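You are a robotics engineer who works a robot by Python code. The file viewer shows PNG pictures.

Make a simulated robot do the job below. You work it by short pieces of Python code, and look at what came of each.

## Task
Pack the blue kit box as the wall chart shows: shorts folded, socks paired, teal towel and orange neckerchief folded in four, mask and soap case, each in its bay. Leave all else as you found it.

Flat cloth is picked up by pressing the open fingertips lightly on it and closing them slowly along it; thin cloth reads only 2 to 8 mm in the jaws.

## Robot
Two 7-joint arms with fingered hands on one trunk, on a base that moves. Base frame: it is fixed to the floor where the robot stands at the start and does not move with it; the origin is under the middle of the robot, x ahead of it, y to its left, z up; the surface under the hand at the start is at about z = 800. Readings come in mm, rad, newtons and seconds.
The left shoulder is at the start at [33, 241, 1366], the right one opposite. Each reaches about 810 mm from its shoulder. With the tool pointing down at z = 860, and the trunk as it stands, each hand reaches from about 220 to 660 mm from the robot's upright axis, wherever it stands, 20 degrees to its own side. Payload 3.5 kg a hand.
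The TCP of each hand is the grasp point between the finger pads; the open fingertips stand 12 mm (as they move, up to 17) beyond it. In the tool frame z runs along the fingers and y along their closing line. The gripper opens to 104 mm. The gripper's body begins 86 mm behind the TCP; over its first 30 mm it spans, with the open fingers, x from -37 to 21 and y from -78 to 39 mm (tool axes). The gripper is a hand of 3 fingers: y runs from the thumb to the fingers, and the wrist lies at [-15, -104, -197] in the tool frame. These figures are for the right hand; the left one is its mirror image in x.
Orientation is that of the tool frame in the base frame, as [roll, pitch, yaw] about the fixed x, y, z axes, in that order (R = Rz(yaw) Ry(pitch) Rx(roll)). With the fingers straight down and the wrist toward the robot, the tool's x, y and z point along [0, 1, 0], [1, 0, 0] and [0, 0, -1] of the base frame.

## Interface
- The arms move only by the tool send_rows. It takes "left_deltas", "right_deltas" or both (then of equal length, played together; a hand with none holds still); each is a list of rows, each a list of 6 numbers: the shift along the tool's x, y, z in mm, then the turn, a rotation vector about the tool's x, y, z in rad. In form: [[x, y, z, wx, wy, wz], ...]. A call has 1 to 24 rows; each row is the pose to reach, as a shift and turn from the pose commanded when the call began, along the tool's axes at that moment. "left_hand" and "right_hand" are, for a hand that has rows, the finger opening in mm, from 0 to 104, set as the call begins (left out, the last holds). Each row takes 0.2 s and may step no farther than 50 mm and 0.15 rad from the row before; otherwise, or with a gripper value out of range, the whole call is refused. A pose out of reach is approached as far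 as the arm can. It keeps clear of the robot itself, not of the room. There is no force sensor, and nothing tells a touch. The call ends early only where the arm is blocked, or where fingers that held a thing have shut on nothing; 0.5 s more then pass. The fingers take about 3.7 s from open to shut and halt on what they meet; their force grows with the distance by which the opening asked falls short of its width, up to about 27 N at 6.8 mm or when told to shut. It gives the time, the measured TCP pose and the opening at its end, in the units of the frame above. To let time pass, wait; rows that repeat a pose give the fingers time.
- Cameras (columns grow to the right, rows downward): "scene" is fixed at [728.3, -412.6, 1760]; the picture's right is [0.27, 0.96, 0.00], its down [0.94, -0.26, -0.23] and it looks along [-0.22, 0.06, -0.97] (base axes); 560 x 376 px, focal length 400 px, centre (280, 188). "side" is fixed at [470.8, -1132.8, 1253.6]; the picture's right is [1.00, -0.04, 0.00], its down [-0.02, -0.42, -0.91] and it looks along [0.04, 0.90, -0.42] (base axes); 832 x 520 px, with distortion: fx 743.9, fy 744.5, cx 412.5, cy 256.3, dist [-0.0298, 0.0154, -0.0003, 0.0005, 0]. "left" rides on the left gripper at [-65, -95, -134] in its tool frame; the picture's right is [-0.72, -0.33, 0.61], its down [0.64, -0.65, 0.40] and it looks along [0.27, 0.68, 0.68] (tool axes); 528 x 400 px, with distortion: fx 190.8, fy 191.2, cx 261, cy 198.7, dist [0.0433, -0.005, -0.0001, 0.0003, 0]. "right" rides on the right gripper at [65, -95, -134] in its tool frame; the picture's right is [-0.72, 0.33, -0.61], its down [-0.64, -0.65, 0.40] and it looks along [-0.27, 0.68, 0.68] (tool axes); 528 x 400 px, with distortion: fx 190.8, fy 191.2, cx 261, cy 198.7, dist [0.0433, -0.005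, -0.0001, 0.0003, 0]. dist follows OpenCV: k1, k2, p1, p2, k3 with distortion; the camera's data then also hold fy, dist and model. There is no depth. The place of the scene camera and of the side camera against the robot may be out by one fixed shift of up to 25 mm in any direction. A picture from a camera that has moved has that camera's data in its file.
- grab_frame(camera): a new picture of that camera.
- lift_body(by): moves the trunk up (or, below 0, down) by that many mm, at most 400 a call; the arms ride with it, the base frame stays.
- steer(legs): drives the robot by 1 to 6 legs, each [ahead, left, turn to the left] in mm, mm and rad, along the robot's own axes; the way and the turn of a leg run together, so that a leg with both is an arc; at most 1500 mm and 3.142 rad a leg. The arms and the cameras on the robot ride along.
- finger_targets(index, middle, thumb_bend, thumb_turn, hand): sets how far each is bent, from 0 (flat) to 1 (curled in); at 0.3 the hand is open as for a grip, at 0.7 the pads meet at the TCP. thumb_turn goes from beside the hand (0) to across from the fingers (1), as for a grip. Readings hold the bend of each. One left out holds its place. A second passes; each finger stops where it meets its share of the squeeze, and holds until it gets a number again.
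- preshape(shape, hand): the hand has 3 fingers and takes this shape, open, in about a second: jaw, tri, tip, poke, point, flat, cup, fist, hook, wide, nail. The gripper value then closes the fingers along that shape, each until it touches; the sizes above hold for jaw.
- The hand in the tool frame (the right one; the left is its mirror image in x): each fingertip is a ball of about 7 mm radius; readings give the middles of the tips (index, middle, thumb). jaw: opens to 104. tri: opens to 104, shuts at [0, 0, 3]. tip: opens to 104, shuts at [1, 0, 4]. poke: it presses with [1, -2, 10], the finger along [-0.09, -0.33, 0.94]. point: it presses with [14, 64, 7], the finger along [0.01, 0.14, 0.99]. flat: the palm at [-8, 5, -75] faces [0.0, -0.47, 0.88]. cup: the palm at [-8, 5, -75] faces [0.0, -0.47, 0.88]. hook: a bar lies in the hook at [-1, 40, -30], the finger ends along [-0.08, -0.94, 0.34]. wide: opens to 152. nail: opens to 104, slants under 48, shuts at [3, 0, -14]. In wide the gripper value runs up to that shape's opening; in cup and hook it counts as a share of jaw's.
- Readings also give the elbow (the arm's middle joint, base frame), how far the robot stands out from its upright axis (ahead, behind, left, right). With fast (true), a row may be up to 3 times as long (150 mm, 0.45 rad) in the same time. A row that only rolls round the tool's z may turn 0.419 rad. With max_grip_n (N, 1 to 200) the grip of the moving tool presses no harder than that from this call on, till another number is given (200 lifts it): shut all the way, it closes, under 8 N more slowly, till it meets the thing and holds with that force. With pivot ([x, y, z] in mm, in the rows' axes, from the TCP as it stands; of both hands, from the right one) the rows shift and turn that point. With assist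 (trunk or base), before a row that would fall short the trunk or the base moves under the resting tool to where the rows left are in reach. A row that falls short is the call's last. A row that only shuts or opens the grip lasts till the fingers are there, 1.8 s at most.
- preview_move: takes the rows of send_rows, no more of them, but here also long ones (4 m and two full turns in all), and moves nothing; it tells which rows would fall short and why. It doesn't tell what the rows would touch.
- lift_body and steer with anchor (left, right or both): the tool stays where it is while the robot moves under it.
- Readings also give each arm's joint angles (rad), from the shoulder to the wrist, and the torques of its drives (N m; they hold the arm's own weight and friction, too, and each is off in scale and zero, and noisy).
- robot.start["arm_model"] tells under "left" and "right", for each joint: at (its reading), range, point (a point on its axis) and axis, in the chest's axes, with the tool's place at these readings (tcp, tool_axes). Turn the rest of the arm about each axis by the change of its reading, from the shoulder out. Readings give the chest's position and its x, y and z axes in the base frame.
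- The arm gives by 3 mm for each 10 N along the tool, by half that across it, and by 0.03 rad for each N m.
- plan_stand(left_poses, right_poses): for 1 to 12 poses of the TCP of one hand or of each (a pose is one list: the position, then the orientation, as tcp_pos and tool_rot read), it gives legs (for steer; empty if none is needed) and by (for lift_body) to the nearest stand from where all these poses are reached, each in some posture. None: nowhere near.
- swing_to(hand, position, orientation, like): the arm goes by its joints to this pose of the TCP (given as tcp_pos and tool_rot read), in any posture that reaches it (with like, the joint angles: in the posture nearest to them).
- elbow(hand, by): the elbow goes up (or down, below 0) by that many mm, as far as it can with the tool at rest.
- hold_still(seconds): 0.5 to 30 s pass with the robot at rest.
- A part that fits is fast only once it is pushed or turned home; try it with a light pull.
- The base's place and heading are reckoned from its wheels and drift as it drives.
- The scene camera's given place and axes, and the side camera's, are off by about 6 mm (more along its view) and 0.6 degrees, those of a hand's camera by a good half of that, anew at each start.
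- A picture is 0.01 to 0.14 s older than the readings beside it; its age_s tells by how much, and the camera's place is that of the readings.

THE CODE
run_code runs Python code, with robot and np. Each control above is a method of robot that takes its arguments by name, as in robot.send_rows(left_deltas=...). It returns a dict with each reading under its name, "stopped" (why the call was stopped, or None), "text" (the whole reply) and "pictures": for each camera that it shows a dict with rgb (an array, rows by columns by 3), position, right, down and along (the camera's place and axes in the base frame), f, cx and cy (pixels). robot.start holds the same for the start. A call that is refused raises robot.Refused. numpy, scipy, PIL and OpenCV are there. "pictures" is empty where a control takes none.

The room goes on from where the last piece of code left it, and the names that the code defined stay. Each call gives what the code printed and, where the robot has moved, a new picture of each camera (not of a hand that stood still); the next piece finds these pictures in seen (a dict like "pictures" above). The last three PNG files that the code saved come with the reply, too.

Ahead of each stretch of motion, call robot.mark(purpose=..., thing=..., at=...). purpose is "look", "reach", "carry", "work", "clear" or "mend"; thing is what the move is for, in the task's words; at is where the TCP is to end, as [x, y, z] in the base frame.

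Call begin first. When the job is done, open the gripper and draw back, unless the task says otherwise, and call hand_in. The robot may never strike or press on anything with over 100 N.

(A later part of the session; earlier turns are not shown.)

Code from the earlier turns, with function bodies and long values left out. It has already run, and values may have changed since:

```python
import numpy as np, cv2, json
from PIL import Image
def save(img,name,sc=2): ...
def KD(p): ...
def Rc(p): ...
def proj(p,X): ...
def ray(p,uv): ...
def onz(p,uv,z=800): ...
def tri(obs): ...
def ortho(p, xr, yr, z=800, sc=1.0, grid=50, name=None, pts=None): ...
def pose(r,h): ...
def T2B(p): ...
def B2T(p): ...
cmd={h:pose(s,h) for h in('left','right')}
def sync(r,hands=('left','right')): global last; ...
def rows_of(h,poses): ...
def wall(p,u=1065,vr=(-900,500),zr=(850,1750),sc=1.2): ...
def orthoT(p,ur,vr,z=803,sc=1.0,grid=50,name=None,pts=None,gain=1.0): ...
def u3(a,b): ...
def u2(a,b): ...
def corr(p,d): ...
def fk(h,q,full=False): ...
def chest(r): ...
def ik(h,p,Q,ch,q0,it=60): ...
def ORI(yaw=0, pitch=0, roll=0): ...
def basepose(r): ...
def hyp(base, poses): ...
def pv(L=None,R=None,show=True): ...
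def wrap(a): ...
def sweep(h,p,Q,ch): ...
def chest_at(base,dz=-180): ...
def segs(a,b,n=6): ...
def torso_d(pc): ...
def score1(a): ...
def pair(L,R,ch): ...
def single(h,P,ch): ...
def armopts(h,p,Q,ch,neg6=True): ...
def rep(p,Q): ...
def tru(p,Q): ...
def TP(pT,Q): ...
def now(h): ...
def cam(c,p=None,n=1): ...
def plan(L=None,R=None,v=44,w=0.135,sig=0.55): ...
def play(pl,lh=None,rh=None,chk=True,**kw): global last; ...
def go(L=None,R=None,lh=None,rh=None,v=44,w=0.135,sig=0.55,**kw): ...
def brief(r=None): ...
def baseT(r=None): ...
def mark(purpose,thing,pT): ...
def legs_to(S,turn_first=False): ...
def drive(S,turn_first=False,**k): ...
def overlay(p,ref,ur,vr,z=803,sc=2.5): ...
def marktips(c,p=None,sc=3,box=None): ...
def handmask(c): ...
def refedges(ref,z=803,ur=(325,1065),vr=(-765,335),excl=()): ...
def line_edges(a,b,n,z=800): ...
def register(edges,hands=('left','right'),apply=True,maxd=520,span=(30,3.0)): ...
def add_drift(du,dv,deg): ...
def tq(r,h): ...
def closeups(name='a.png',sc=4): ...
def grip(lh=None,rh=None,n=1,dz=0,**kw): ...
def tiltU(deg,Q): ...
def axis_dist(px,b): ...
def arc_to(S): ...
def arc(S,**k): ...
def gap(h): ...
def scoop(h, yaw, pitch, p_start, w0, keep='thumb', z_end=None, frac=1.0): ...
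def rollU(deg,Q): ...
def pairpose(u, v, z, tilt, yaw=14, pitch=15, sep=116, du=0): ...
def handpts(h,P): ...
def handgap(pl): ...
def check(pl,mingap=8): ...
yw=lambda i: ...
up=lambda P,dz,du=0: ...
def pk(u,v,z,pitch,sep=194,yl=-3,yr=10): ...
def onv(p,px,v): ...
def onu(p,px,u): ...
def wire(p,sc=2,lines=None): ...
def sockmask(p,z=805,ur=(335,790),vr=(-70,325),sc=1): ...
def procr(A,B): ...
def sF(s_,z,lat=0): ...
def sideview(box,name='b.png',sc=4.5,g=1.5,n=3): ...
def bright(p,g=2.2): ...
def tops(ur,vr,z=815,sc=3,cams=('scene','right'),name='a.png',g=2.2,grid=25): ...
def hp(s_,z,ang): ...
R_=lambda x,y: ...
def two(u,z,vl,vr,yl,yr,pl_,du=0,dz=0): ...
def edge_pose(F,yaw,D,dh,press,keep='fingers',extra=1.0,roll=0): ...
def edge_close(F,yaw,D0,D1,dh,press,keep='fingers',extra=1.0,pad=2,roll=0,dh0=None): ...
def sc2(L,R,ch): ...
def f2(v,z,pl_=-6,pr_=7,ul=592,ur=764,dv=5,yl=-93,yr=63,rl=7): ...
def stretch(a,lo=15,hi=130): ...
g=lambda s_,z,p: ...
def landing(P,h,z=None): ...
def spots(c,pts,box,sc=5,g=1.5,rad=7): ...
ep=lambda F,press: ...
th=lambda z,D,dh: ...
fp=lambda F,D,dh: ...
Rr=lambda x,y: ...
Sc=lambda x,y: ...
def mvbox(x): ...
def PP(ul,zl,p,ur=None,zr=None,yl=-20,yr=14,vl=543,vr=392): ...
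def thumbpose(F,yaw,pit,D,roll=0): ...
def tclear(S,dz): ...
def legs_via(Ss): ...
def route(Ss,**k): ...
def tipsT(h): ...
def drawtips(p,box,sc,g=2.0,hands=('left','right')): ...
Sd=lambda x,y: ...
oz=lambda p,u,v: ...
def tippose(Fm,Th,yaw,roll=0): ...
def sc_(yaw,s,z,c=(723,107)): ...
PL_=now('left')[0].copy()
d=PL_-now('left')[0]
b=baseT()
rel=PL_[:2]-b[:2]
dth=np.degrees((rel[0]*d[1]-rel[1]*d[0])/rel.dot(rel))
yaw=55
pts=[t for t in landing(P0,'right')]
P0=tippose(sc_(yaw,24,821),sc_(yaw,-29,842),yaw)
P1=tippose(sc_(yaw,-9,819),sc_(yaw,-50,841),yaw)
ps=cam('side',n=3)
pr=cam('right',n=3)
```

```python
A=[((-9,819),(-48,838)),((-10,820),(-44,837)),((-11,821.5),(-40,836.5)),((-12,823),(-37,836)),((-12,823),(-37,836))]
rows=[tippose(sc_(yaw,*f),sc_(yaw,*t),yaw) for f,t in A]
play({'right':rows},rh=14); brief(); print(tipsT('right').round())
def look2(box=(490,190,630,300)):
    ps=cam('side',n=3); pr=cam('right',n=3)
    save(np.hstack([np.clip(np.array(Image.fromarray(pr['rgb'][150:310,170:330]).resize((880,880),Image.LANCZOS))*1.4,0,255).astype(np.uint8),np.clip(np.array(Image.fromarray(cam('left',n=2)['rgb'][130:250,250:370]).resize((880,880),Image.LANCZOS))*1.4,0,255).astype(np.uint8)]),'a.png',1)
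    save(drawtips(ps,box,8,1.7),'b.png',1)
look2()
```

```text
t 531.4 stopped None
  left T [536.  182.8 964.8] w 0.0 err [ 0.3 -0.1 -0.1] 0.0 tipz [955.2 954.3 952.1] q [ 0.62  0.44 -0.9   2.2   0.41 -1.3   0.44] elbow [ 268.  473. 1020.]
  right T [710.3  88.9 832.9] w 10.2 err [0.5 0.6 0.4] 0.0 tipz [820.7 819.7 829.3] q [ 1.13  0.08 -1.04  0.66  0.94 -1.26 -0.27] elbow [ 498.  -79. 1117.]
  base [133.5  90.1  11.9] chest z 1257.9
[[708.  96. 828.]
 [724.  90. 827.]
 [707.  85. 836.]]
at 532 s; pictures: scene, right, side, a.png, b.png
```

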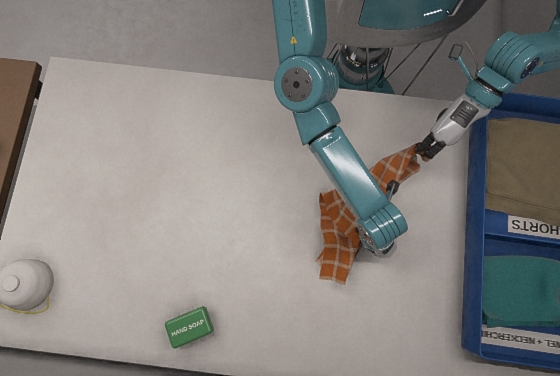

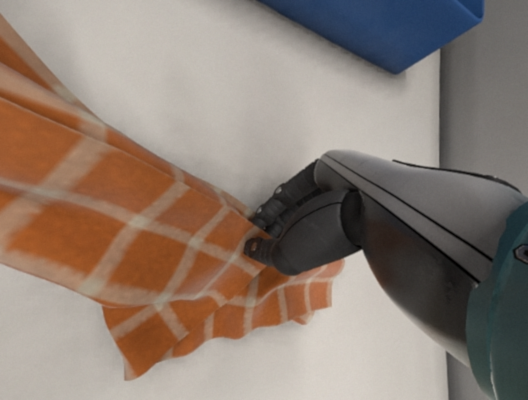

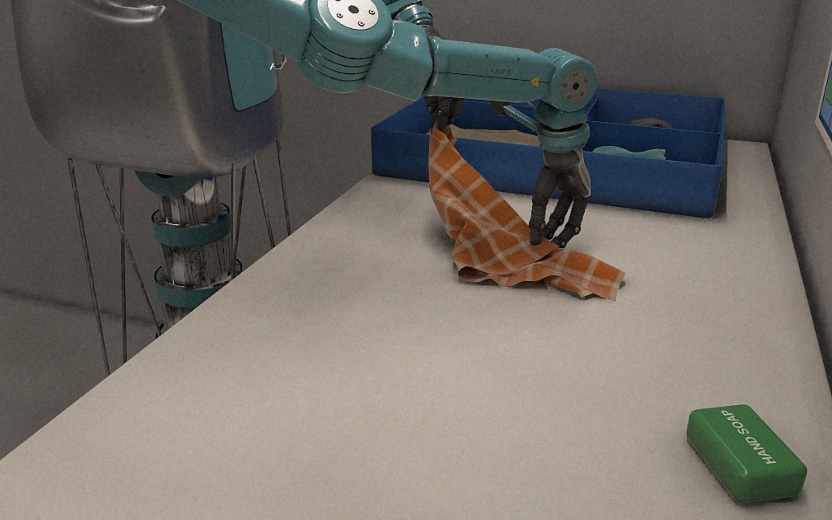

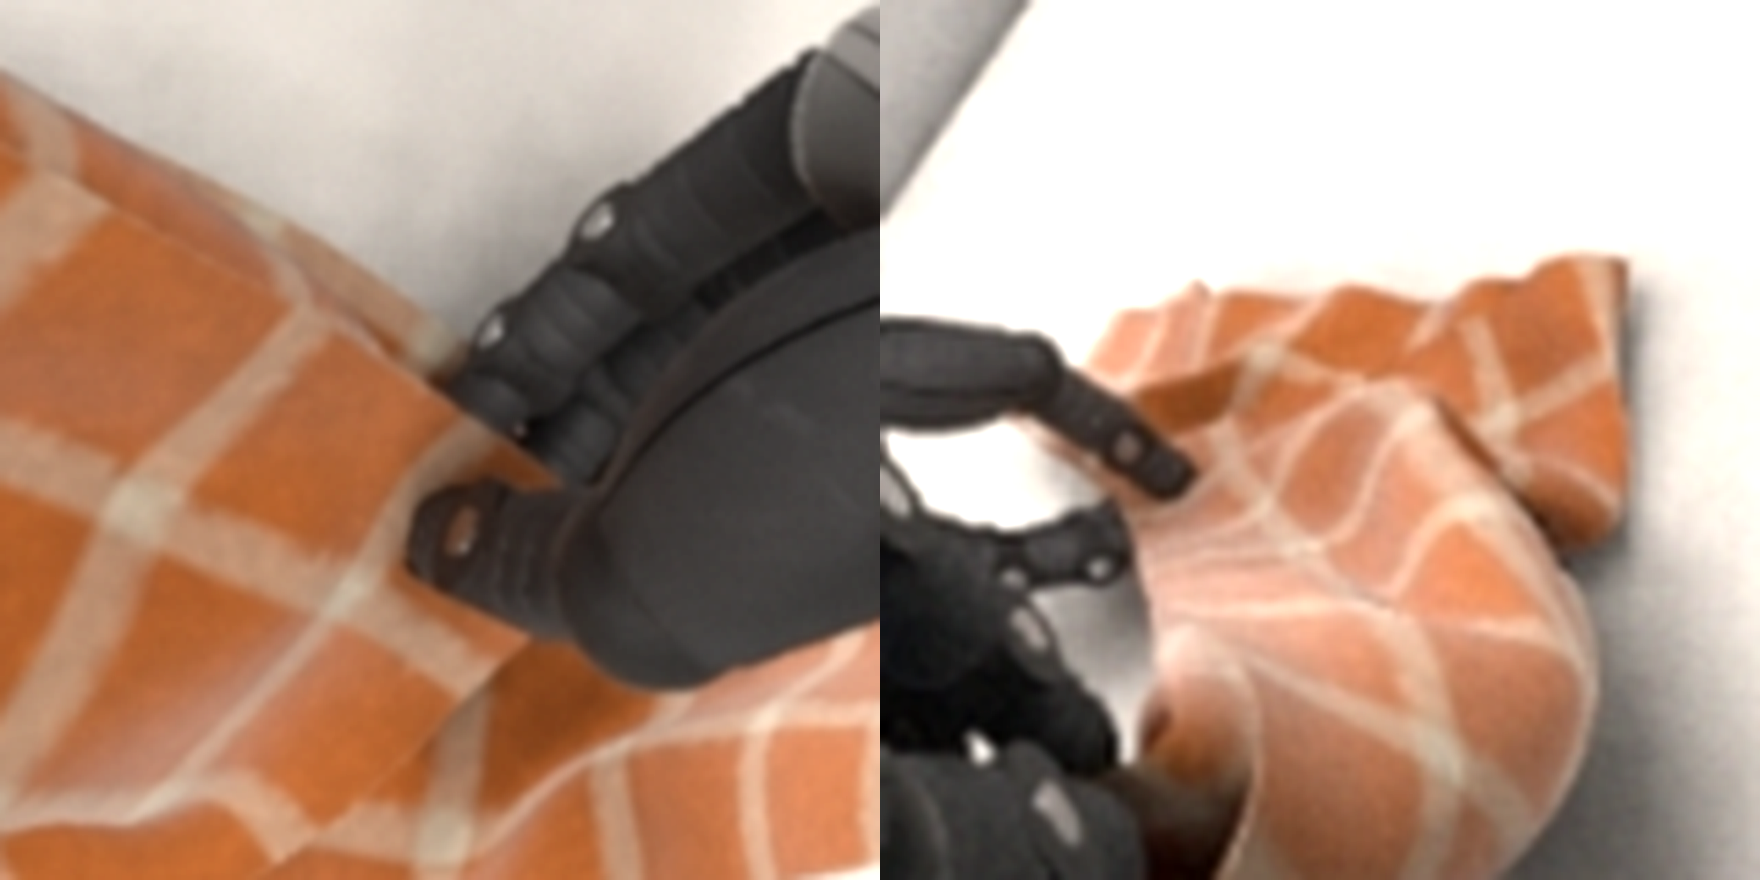

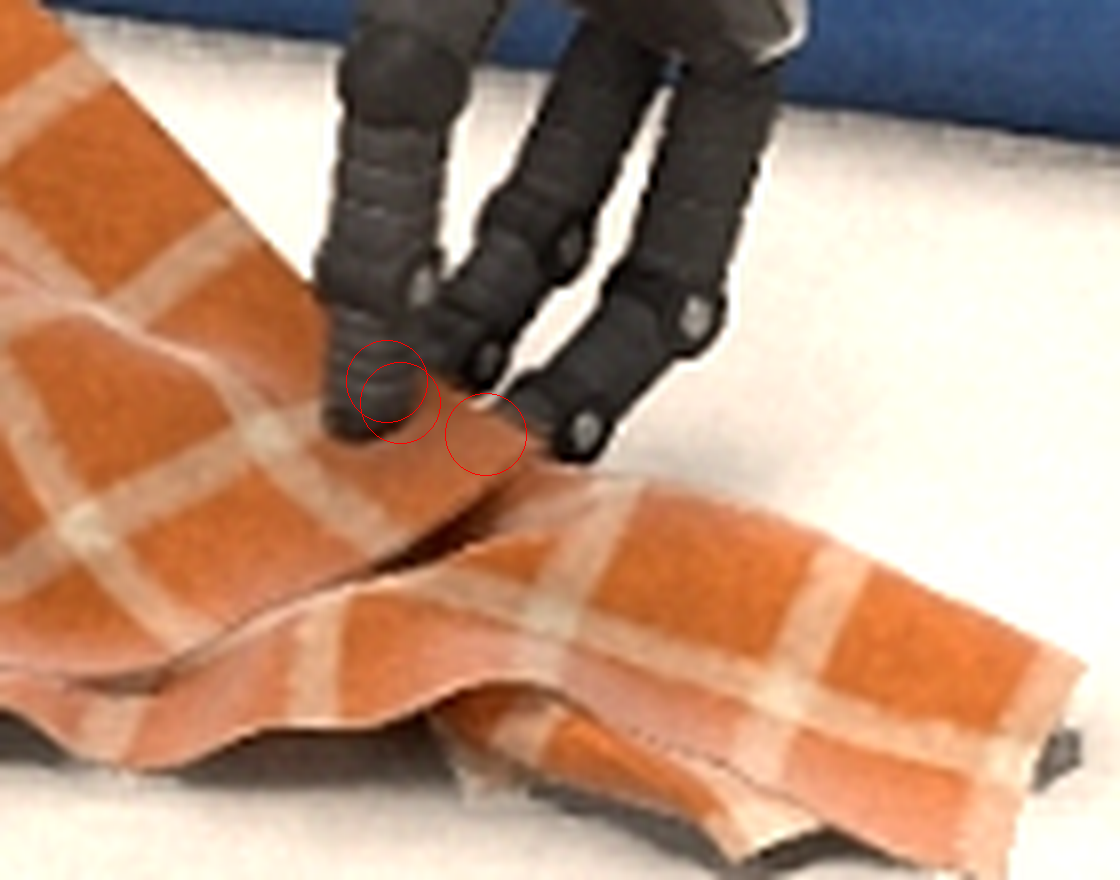

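```python
grip(rh=0,n=2)
mark('carry','orange neckerchief',[640,10,960])
go(L=[TP([545,205,990],ORI(-25,14))],R=[TP([690,62,900],ORI(42,-12))],v=14,w=0.08); brief(); print(gap('left'),gap('right'))
look2((440,130,640,310))
```

```text
t 535.2 stopped None
  left T [545.4 205.2 989.8] w 0.0 err [ 0.4  0.2 -0.2] 0.002 tipz [979.3 979.4 976.6] q [ 0.63  0.46 -0.84  2.25  0.39 -1.35  0.5 ] elbow [ 269.  480. 1026.]
  right T [689.8  63.  900. ] w 1.3 err [-0.2  1.   0. ] 0.004 tipz [890.9 888.6 893.1] q [ 0.97  0.49 -0.97  1.49  0.84 -1.29  0.25] elbow [ 479. -207. 1091.]
  base [133.5  90.1  11.9] chest z 1258.0
[ 0.6  0.6 14.2  7.8] [-3.8 -0.7  2.9  9.7]
at 536 s; pictures: scene, right, left, side, a.png, b.png
```

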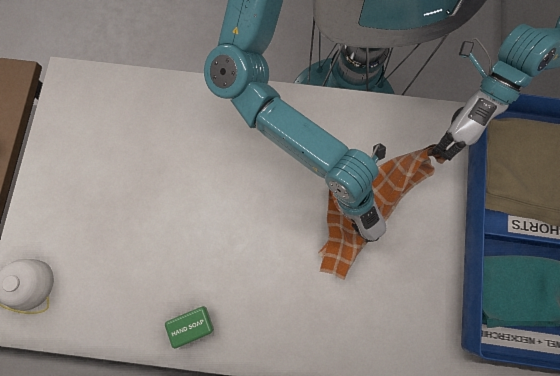

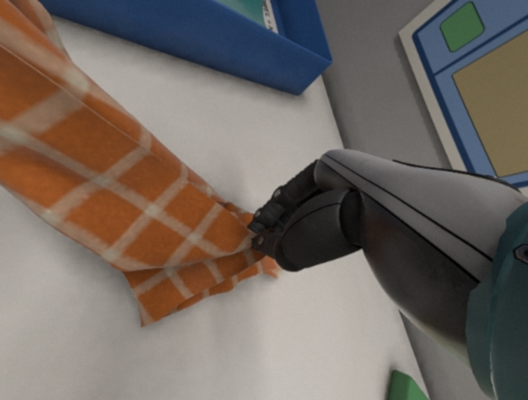

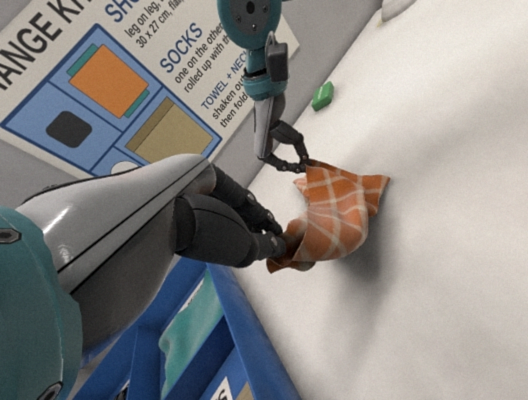

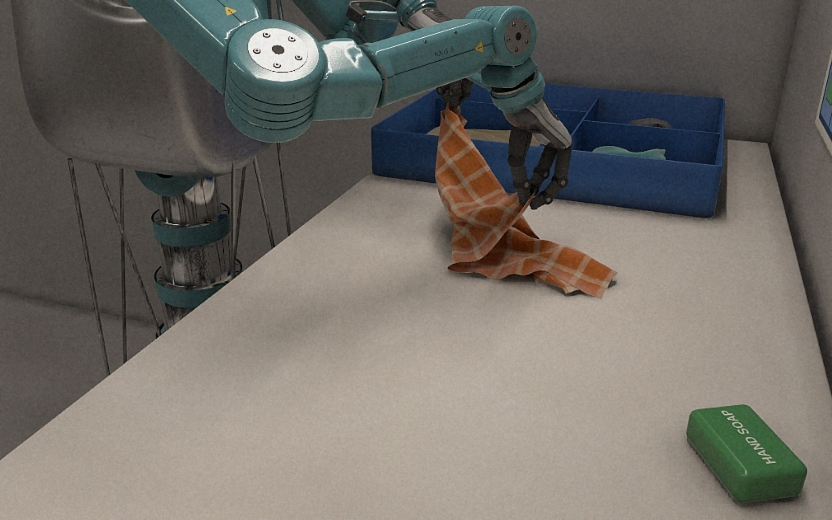

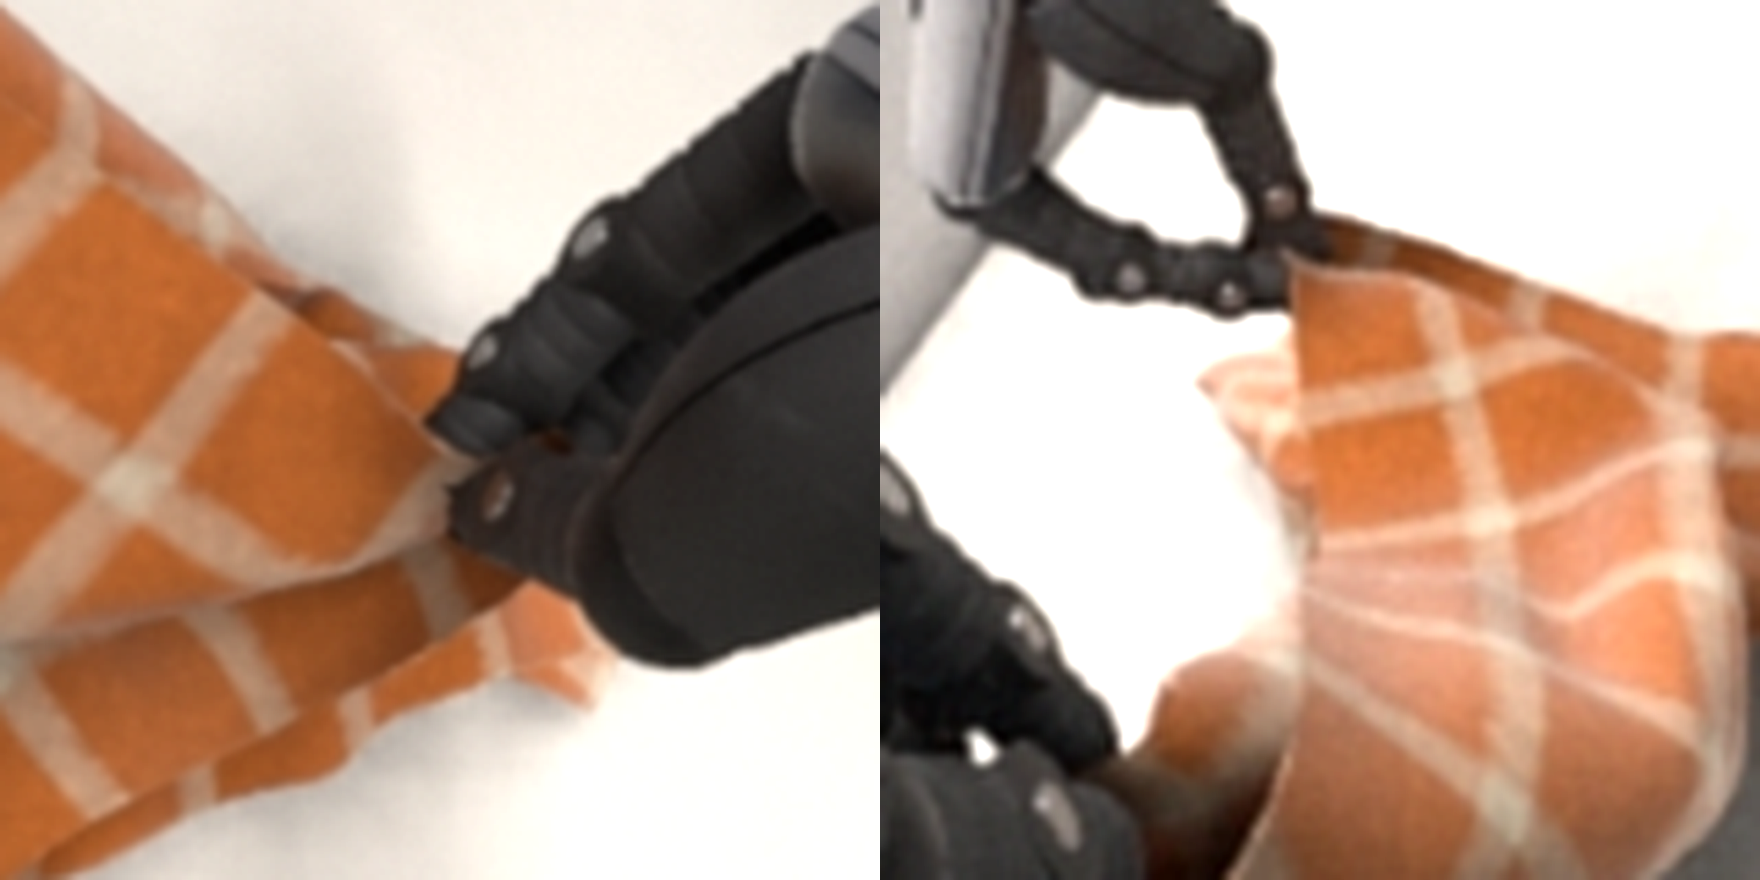

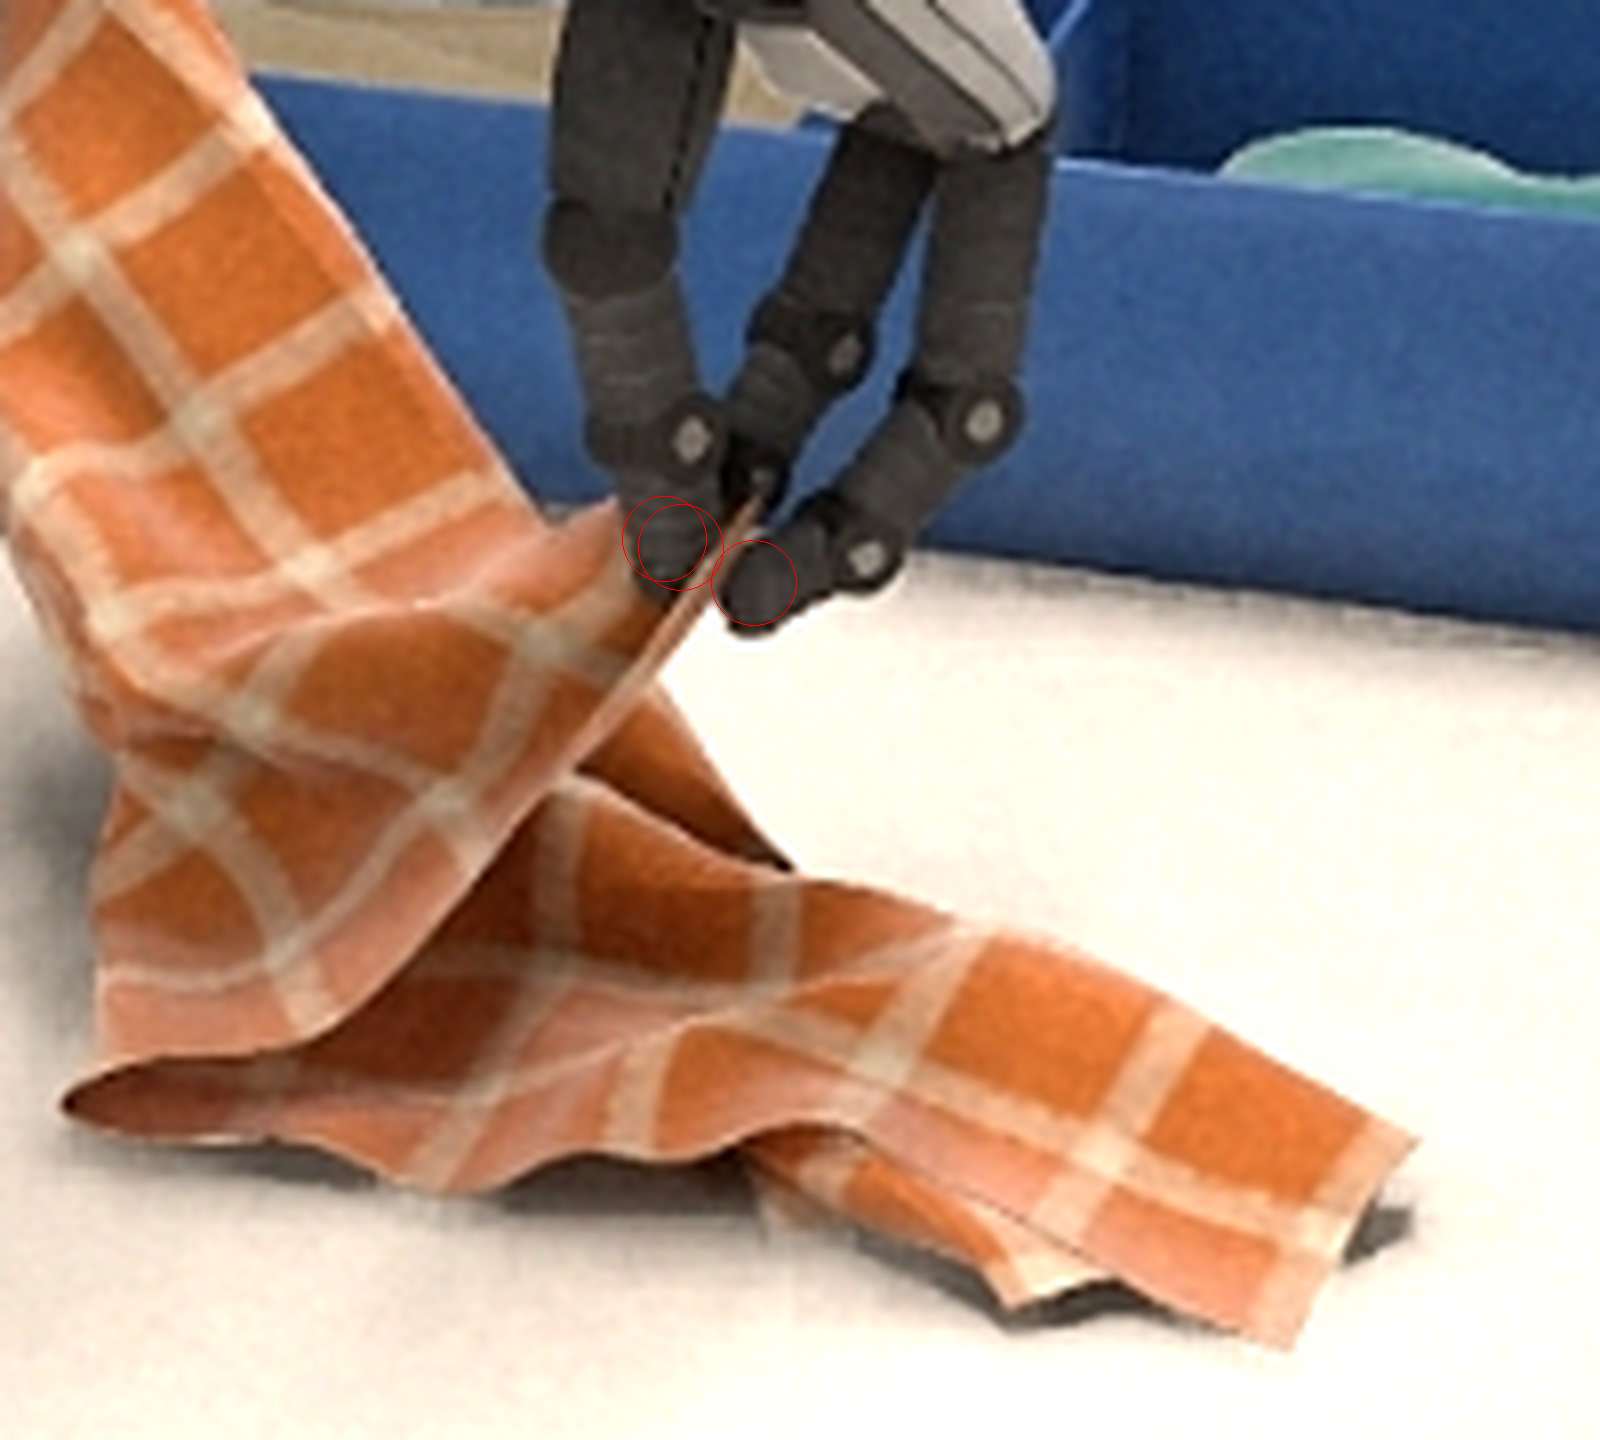

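```python
def sheet(O,phi):
    e1=np.array([np.cos(np.radians(phi)),np.sin(np.radians(phi)),0]); e2=np.array([-e1[1],e1[0],0]); O=np.array([O[0],O[1],0.])
    return lambda a,b,z: O+a*e1+b*e2+[0,0,z]
def keyposes(O,phi):
    f=sheet(O,phi); out=[]
    for a,z,p in[(370,1160,30),(10,830,0),(175,975,15),(335,818,8)]:
        out.append((TP(f(a,132,z),ORI(phi-15,p)),TP(f(a,-125,z),ORI(phi+15,p))))
    out.append((TP(f(330,-128,812),ORI(phi-105,-3)),TP(f(195,-128,812),ORI(phi-55,-3))))
    return out
res_=[]
for dz in (-110,-60):
  for hd in (0,12):
    for vb in (90,30,-30):
      S=(134 if hd else 142,vb,hd); ch=chest_at(S,dz)
      for phi in (10,25):
        for O in [(460,vb-60),(460,vb),(500,vb-60),(500,vb),(460,vb-120)]:
            K=keyposes(O,phi); s=[]
            for L,R in K:
                a=single('left',L,ch)[0]; b=single('right',R,ch)[0]; s.append(min(a,b))
                if s[-1]<-100: break
            res_.append((min(s),dz,S,phi,O,s))
      break
res_.sort(key=lambda x:-x[0])
for r_ in res_[:12]: print(r_)
```

```text
(-999, -110, (142, 90, 0), 10, (460, 30), [138, -3, 56, 49, -999])
(-999, -110, (142, 90, 0), 10, (460, 90), [125, 30, 44, 24, -999])
(-999, -110, (142, 90, 0), 10, (500, 30), [127, 31, 85, -999])
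(-999, -110, (142, 90, 0), 10, (500, 90), [114, 56, 73, -999])
(-999, -110, (142, 90, 0), 10, (460, -30), [126, -27, 78, 54, -999])
(-999, -110, (142, 90, 0), 25, (460, 30), [98, -53, 27, -999])
(-999, -110, (142, 90, 0), 25, (460, 90), [96, -16, 11, -999])
(-999, -110, (142, 90, 0), 25, (500, 30), [56, -16, 52, -999])
(-999, -110, (142, 90, 0), 25, (500, 90), [17, 14, 38, -999])
(-999, -110, (142, 90, 0), 25, (460, -30), [108, -68, 32, -999])
(-999, -110, (134, 90, 12), 10, (460, 30), [108, -2, 55, 35, -999])
(-999, -110, (134, 90, 12), 10, (460, 90), [122, 33, 58, 54, -999])
at 536 s; pictures: none, as the robot has not moved
```

```python
ch=chest_at((142,0,0),-130)
for h,pts,yaws in [('left',[(760,-140),(720,-100),(720,-40),(760,0)],(-100,-80,-60,-40)),('right',[(620,-140),(590,-100),(590,-200),(620,-280)],(-60,-45,-30,-15,0)),
                   ('right',[(760,140),(720,100),(720,40)],(100,80,60,40)),('left',[(620,140),(590,100),(590,200)],(60,45,30,15,0))]:
    for p in pts: print(h,p,[(y,single(h,TP([*p,812],ORI(y,-3)),ch)[0]) for y in yaws])
```

```text
left (760, -140) [(-100, -999), (-80, -999), (-60, -999), (-40, -999)]
left (720, -100) [(-100, -999), (-80, -999), (-60, -999), (-40, 23)]
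left (720, -40) [(-100, -999), (-80, -999), (-60, 46), (-40, 80)]
left (760, 0) [(-100, -999), (-80, -999), (-60, -999), (-40, 37)]
right (620, -140) [(-60, 89), (-45, 107), (-30, 116), (-15, 124), (0, 124)]
right (590, -100) [(-60, 70), (-45, 95), (-30, 106), (-15, 118), (0, 124)]
right (590, -200) [(-60, 86), (-45, 103), (-30, 115), (-15, 109), (0, 107)]
right (620, -280) [(-60, 111), (-45, 124), (-30, 124), (-15, 124), (0, 124)]
right (760, 140) [(100, -999), (80, -999), (60, -999), (40, -999)]
right (720, 100) [(100, -999), (80, -999), (60, -999), (40, 23)]
right (720, 40) [(100, -999), (80, -999), (60, 48), (40, 80)]
left (620, 140) [(60, 90), (45, 107), (30, 116), (15, 124), (0, 124)]
left (590, 100) [(60, 71), (45, 96), (30, 107), (15, 120), (0, 124)]
left (590, 200) [(60, 87), (45, 103), (30, 116), (15, 110), (0, 108)]
at 536 s; pictures: none, as the robot has not moved
```

```python
for phi,S1,O in [(0,(45,110,0),(378,110)),(-8,(45,140,-5),(395,110))]:
    f=sheet(O,phi)
    for dz in (-110,-130):
        ch=chest_at(S1,dz)
        print(phi,dz,[sc2(TP(f(a,132,z),ORI(phi-12,p)),TP(f(a,-125,z),ORI(phi+12,p)),ch) for a,z,p in[(370,1160,30),(10,830,0),(175,975,15),(335,818,6)]])
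    for S2 in [(138,200,8),(138,260,4),(134,200,15),(138,325,4)]:
        ch=chest_at(S2,-120)
        print('   ',S2,[((yr,yl),sc2(TP(f(195,128,812),ORI(yl,-3)),TP(f(330,128,812),ORI(yr,-3)),ch)) for yr,yl in[(85,45),(75,45),(70,35),(60,30)]])
```

```text
0 -110 [(135, 136, 135, 142), (54, 54, 55, 119), (79, 79, 79, 132), (64, 64, 66, 125)]
0 -130 [(135, 136, 135, 142), (40, 40, 41, 119), (70, 70, 70, 132), (102, 102, 104, 125)]
    (138, 200, 8) [((85, 45), (33, 68, 47, 33)), ((75, 45), (19, 68, 90, 19)), ((70, 35), (18, 74, 102, 18)), ((60, 30), (6, 78, 106, 6))]
    (138, 260, 4) [((85, 45), (33, 49, 46, 33)), ((75, 45), (19, 49, 90, 19)), ((70, 35), (18, 60, 107, 18)), ((60, 30), (6, 64, 111, 6))]
    (134, 200, 15) [((85, 45), (33, 45, 118, 33)), ((75, 45), (19, 45, 122, 19)), ((70, 35), (18, 56, 124, 18)), ((60, 30), (6, 61, 124, 6))]
    (138, 325, 4) [((85, 45), (True, False)), ((75, 45), (True, False)), ((70, 35), (13, 13, 123, 18)), ((60, 30), (6, 20, 124, 6))]
-8 -110 [(128, 128, 135, 142), (61, 68, 61, 119), (86, 101, 86, 132), (True, False)]
-8 -130 [(128, 128, 135, 142), (48, 54, 48, 119), (77, 92, 77, 132), (24, 24, 82, 125)]
    (138, 200, 8) [((85, 45), (2, 45, 2, 28)), ((75, 45), (18, 45, 46, 18)), ((70, 35), (26, 58, 67, 26)), ((60, 30), (13, 63, 105, 13))]
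    (138, 260, 4) [((85, 45), (False, True)), ((75, 45), (18, 18, 30, 18)), ((70, 35), (26, 32, 51, 26)), ((60, 30), (13, 39, 93, 13))]
    (134, 200, 15) [((85, 45), (10, 10, 73, 28)), ((75, 45), (10, 10, 117, 18)), ((70, 35), (25, 25, 124, 26)), ((60, 30), (13, 32, 124, 13))]
    (138, 325, 4) [((85, 45), (True, False)), ((75, 45), (True, False)), ((70, 35), (True, False)), ((60, 30), (True, False))]
at 536 s; pictures: none, as the robot has not moved
```

```python
Lw=[TP([610,240,1070],ORI(-12,20)),TP([700,270,1190],ORI(0,30))]
Rw=[TP([715,35,1040],ORI(32,10)),TP([752,30,1190],ORI(24,30))]
pl=plan(L=Lw,R=Rw,v=[26,28],w=0.12); print(handgap(pl).round(),check(pl),[round(np.linalg.norm(a[0]-b[0])) for a,b in zip(pl['left'],pl['right'])])
mark('carry','orange neckerchief',[640,50,1190])
play(pl); print(gap('left'),gap('right'))
r=route([(45,110,0)]); brief(); print(gap('left'),gap('right'))
sideview((380,0,660,330),'b.png',sc=3,g=1.7,n=1)
```

```text
[104. 111. 121. 133. 145. 157. 167. 162. 156. 150. 145. 142. 140.] True [222, 221, 222, 223, 226, 230, 232, 234, 236, 238, 241, 244, 246]
[ 0.6  0.6 14.2  7.8] [-3.8 -0.7  2.9  9.7]
t 541.1 stopped None
  left T [ 637.5  170.6 1189.4] w 0.0 err [0. 0. 0.] 0.0 tipz [1181.  1179.1 1174.5] q [ 1.08  0.22 -0.66  1.91  0.22 -1.52  0.61] elbow [ 359.  400. 1113.]
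  right T [ 640.4  -74.5 1189.7] w 1.3 err [0. 0. 0.] 0.0 tipz [1181.6 1184.3 1181.6] q [ 1.1   0.7  -0.65  2.    0.58 -1.3   0.65] elbow [ 319. -311. 1147.]
  base [ 47.6 106.6   0.5] chest z 1258.2
[ 0.6  0.6 14.2  7.8] [-3.8 -0.7  2.9  9.7]
at 542 s; pictures: scene, right, left, side, b.png
```

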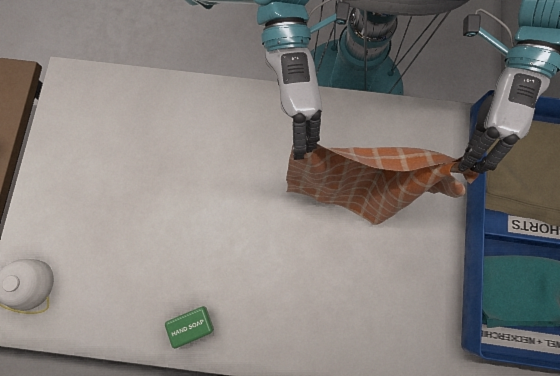

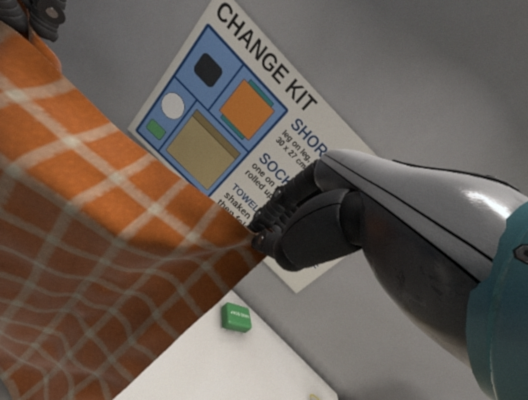

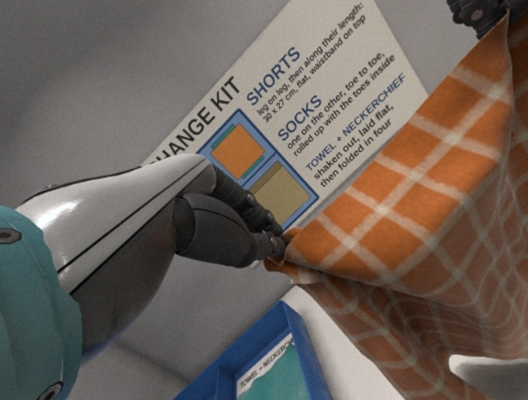

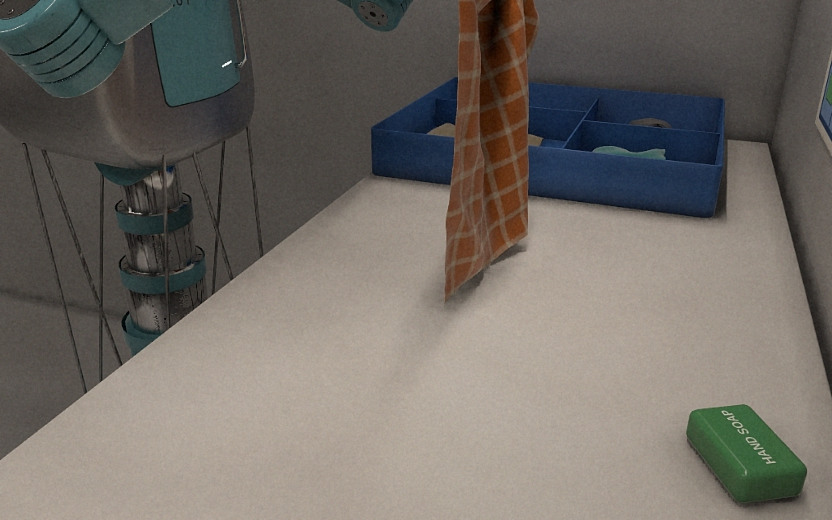

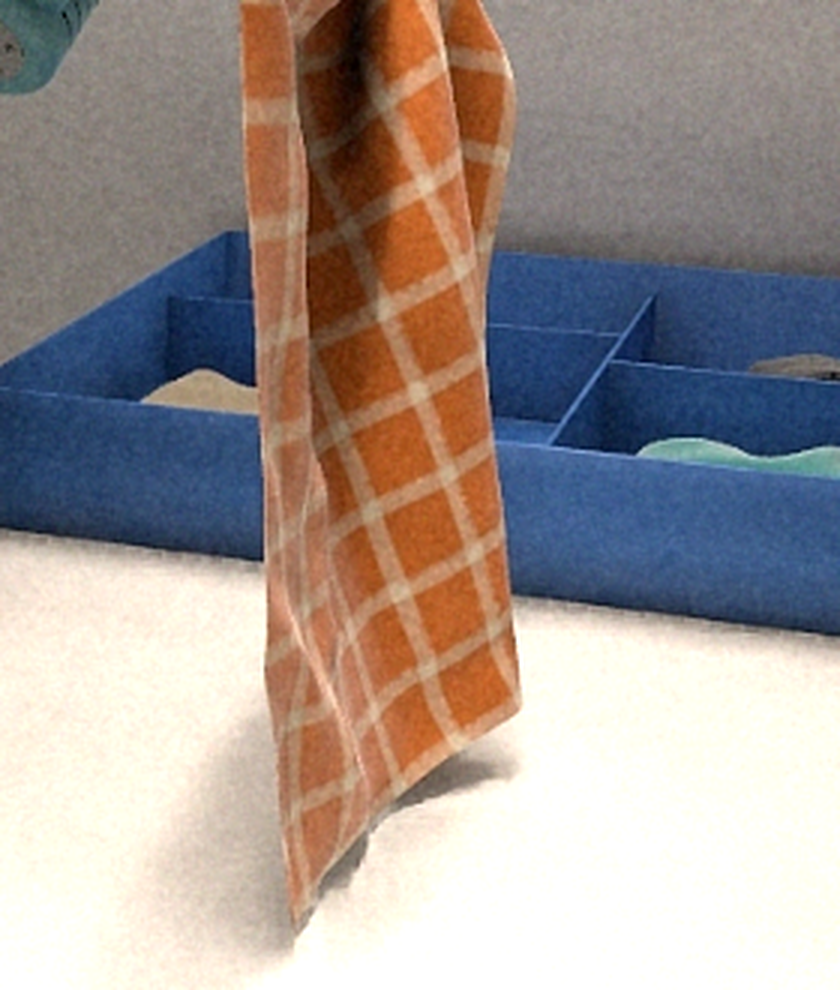

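```python
pc=cam('scene',n=5); pL=cam('left',n=3); pr=cam('right',n=3)
save(np.clip(pc['rgb'][125:235,275:505]*1.9,0,255).astype(np.uint8),'a.png',7)
save(np.clip(pL['rgb'][0:400,228:528]*1.5,0,255).astype(np.uint8),'b.png',3.2)
save(np.clip(pr['rgb'][0:400,0:300]*1.7,0,255).astype(np.uint8),'c.png',3.2)
```

```text
at 546 s; pictures: a.png, b.png, c.png
```

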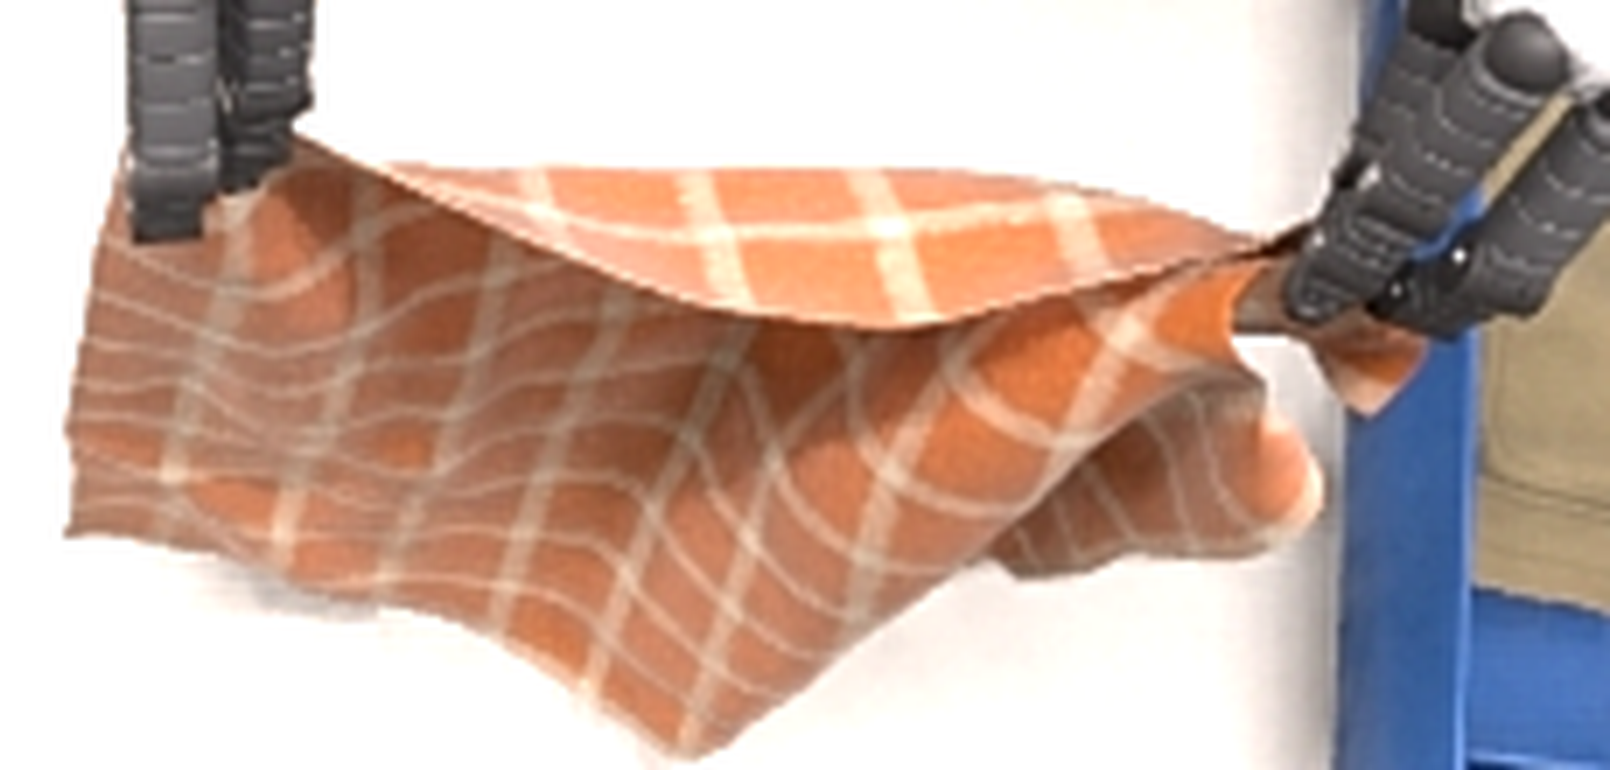

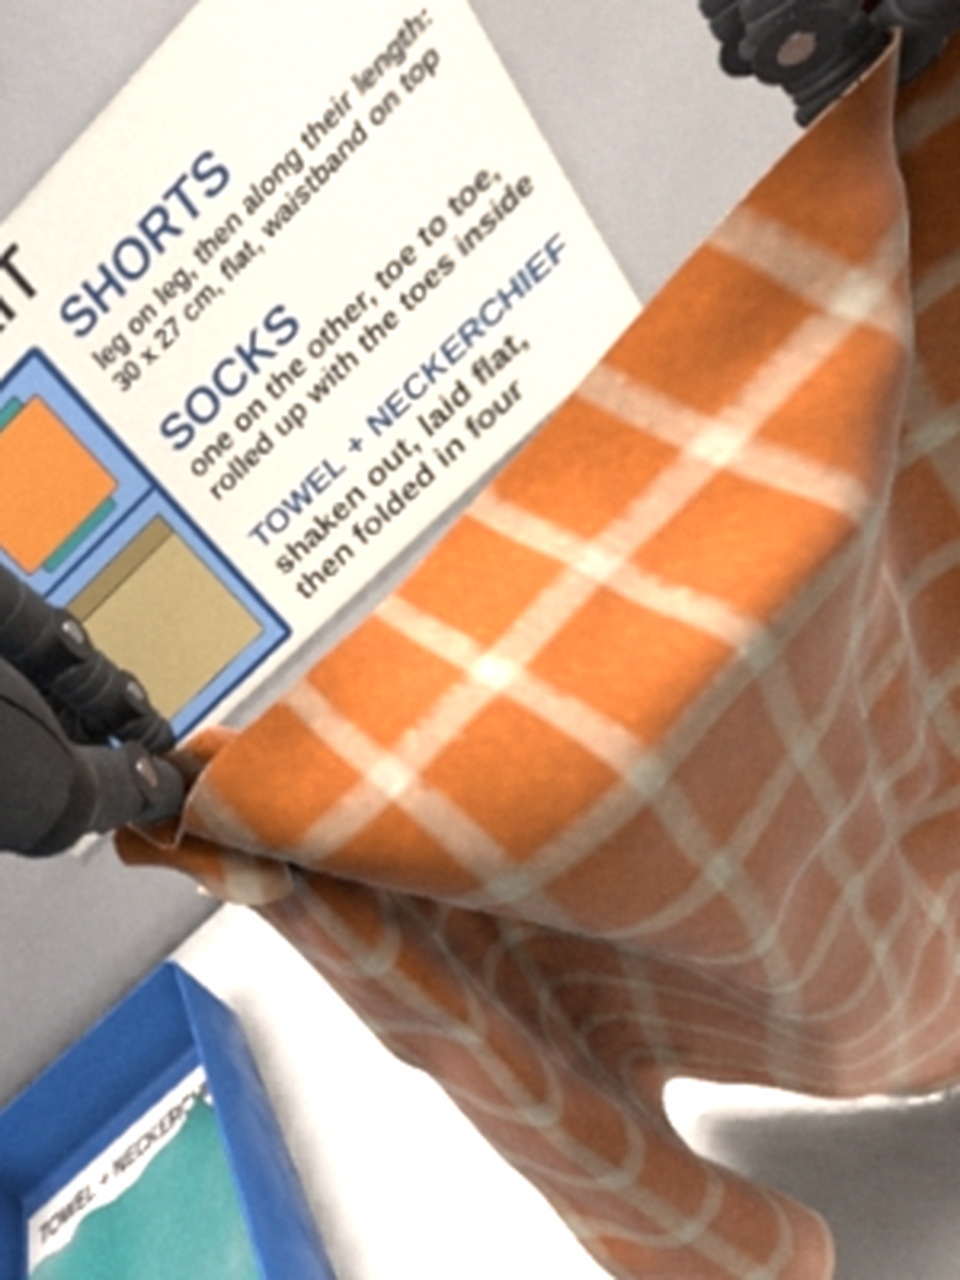

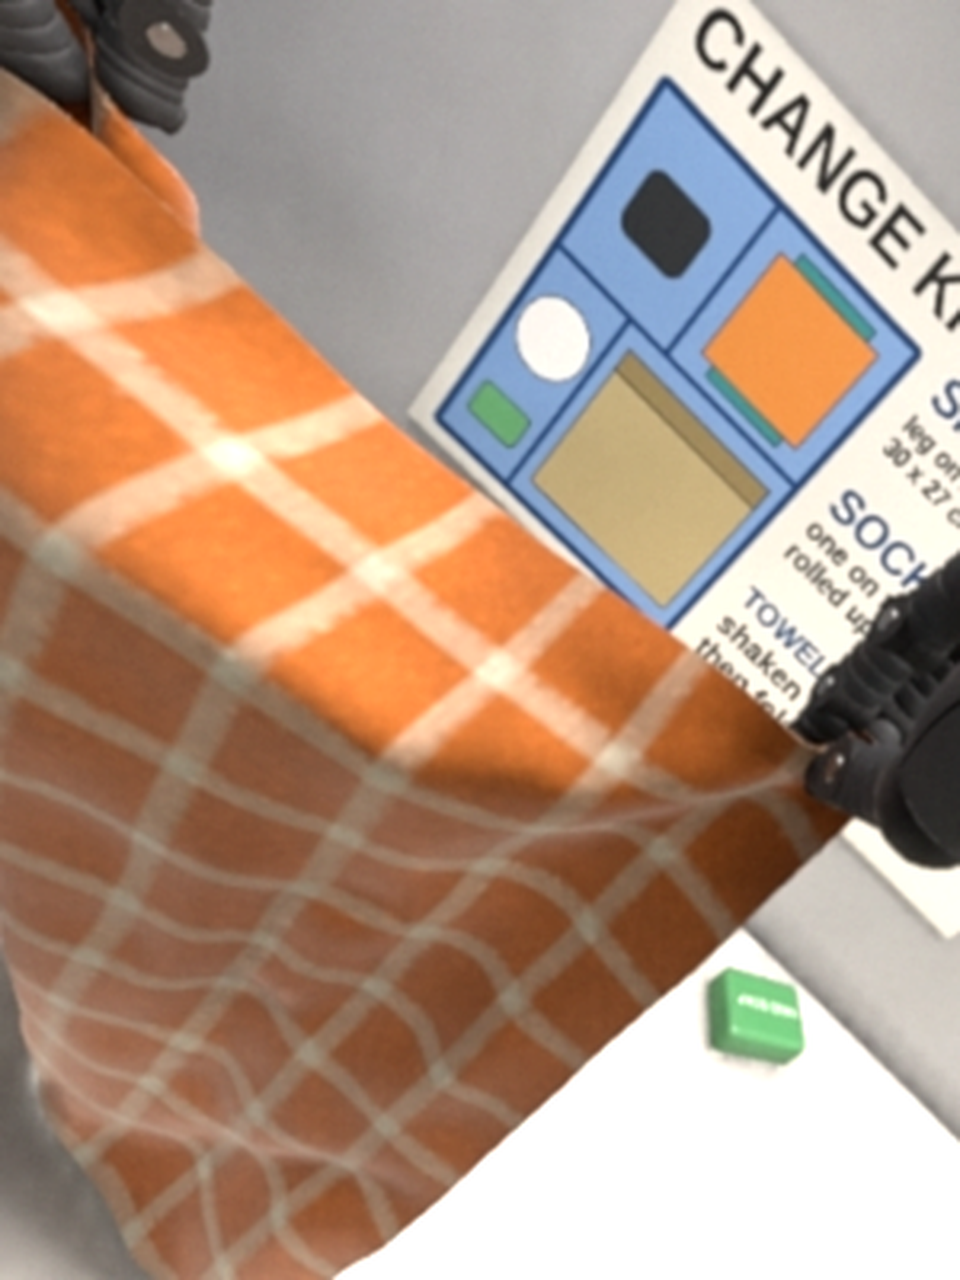

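```python
ps=cam('side',n=3)
c_=[[275+1370/7,125+412/7]]
for n,uv in [('a',(85,855)),('b',(200,892)),('c',(122,858))]:
    X,e=tri([(pc,c_),(pL,[[228+uv[0]/3.2,uv[1]/3.2]])]); print(n,B2T(X).round(),e)
X,e=tri([(pc,[[275+68/7,125+535/7]]),(ps,[[445,302]])]); print('K1',B2T(X).round(),e)
X,e=tri([(pc,[[275+690/7,125+757/7]]),(ps,[[527,236]])]); print('pleat',B2T(X).round(),e)
save(np.clip(pL['rgb'][215:305,235:335]*1.9,0,255).astype(np.uint8),'a.png',10)
save(np.clip(pc['rgb'][145:205,435:505]*2.1,0,255).astype(np.uint8),'b.png',14)
save(drawtips(ps,(420,0,570,320),4,1.7),'c.png',1)
```

```text
a [ 659.  195. 1163.] [12.0, 12.0]
b [ 653.  192. 1134.] [3.4, 3.4]
c [ 658.  193. 1155.] [6.6, 6.6]
K1 [644. -99. 815.] [11.1, 11.1]
pleat [696. 116. 821.] [10.0, 10.0]
at 546 s; pictures: a.png, b.png, c.png
```

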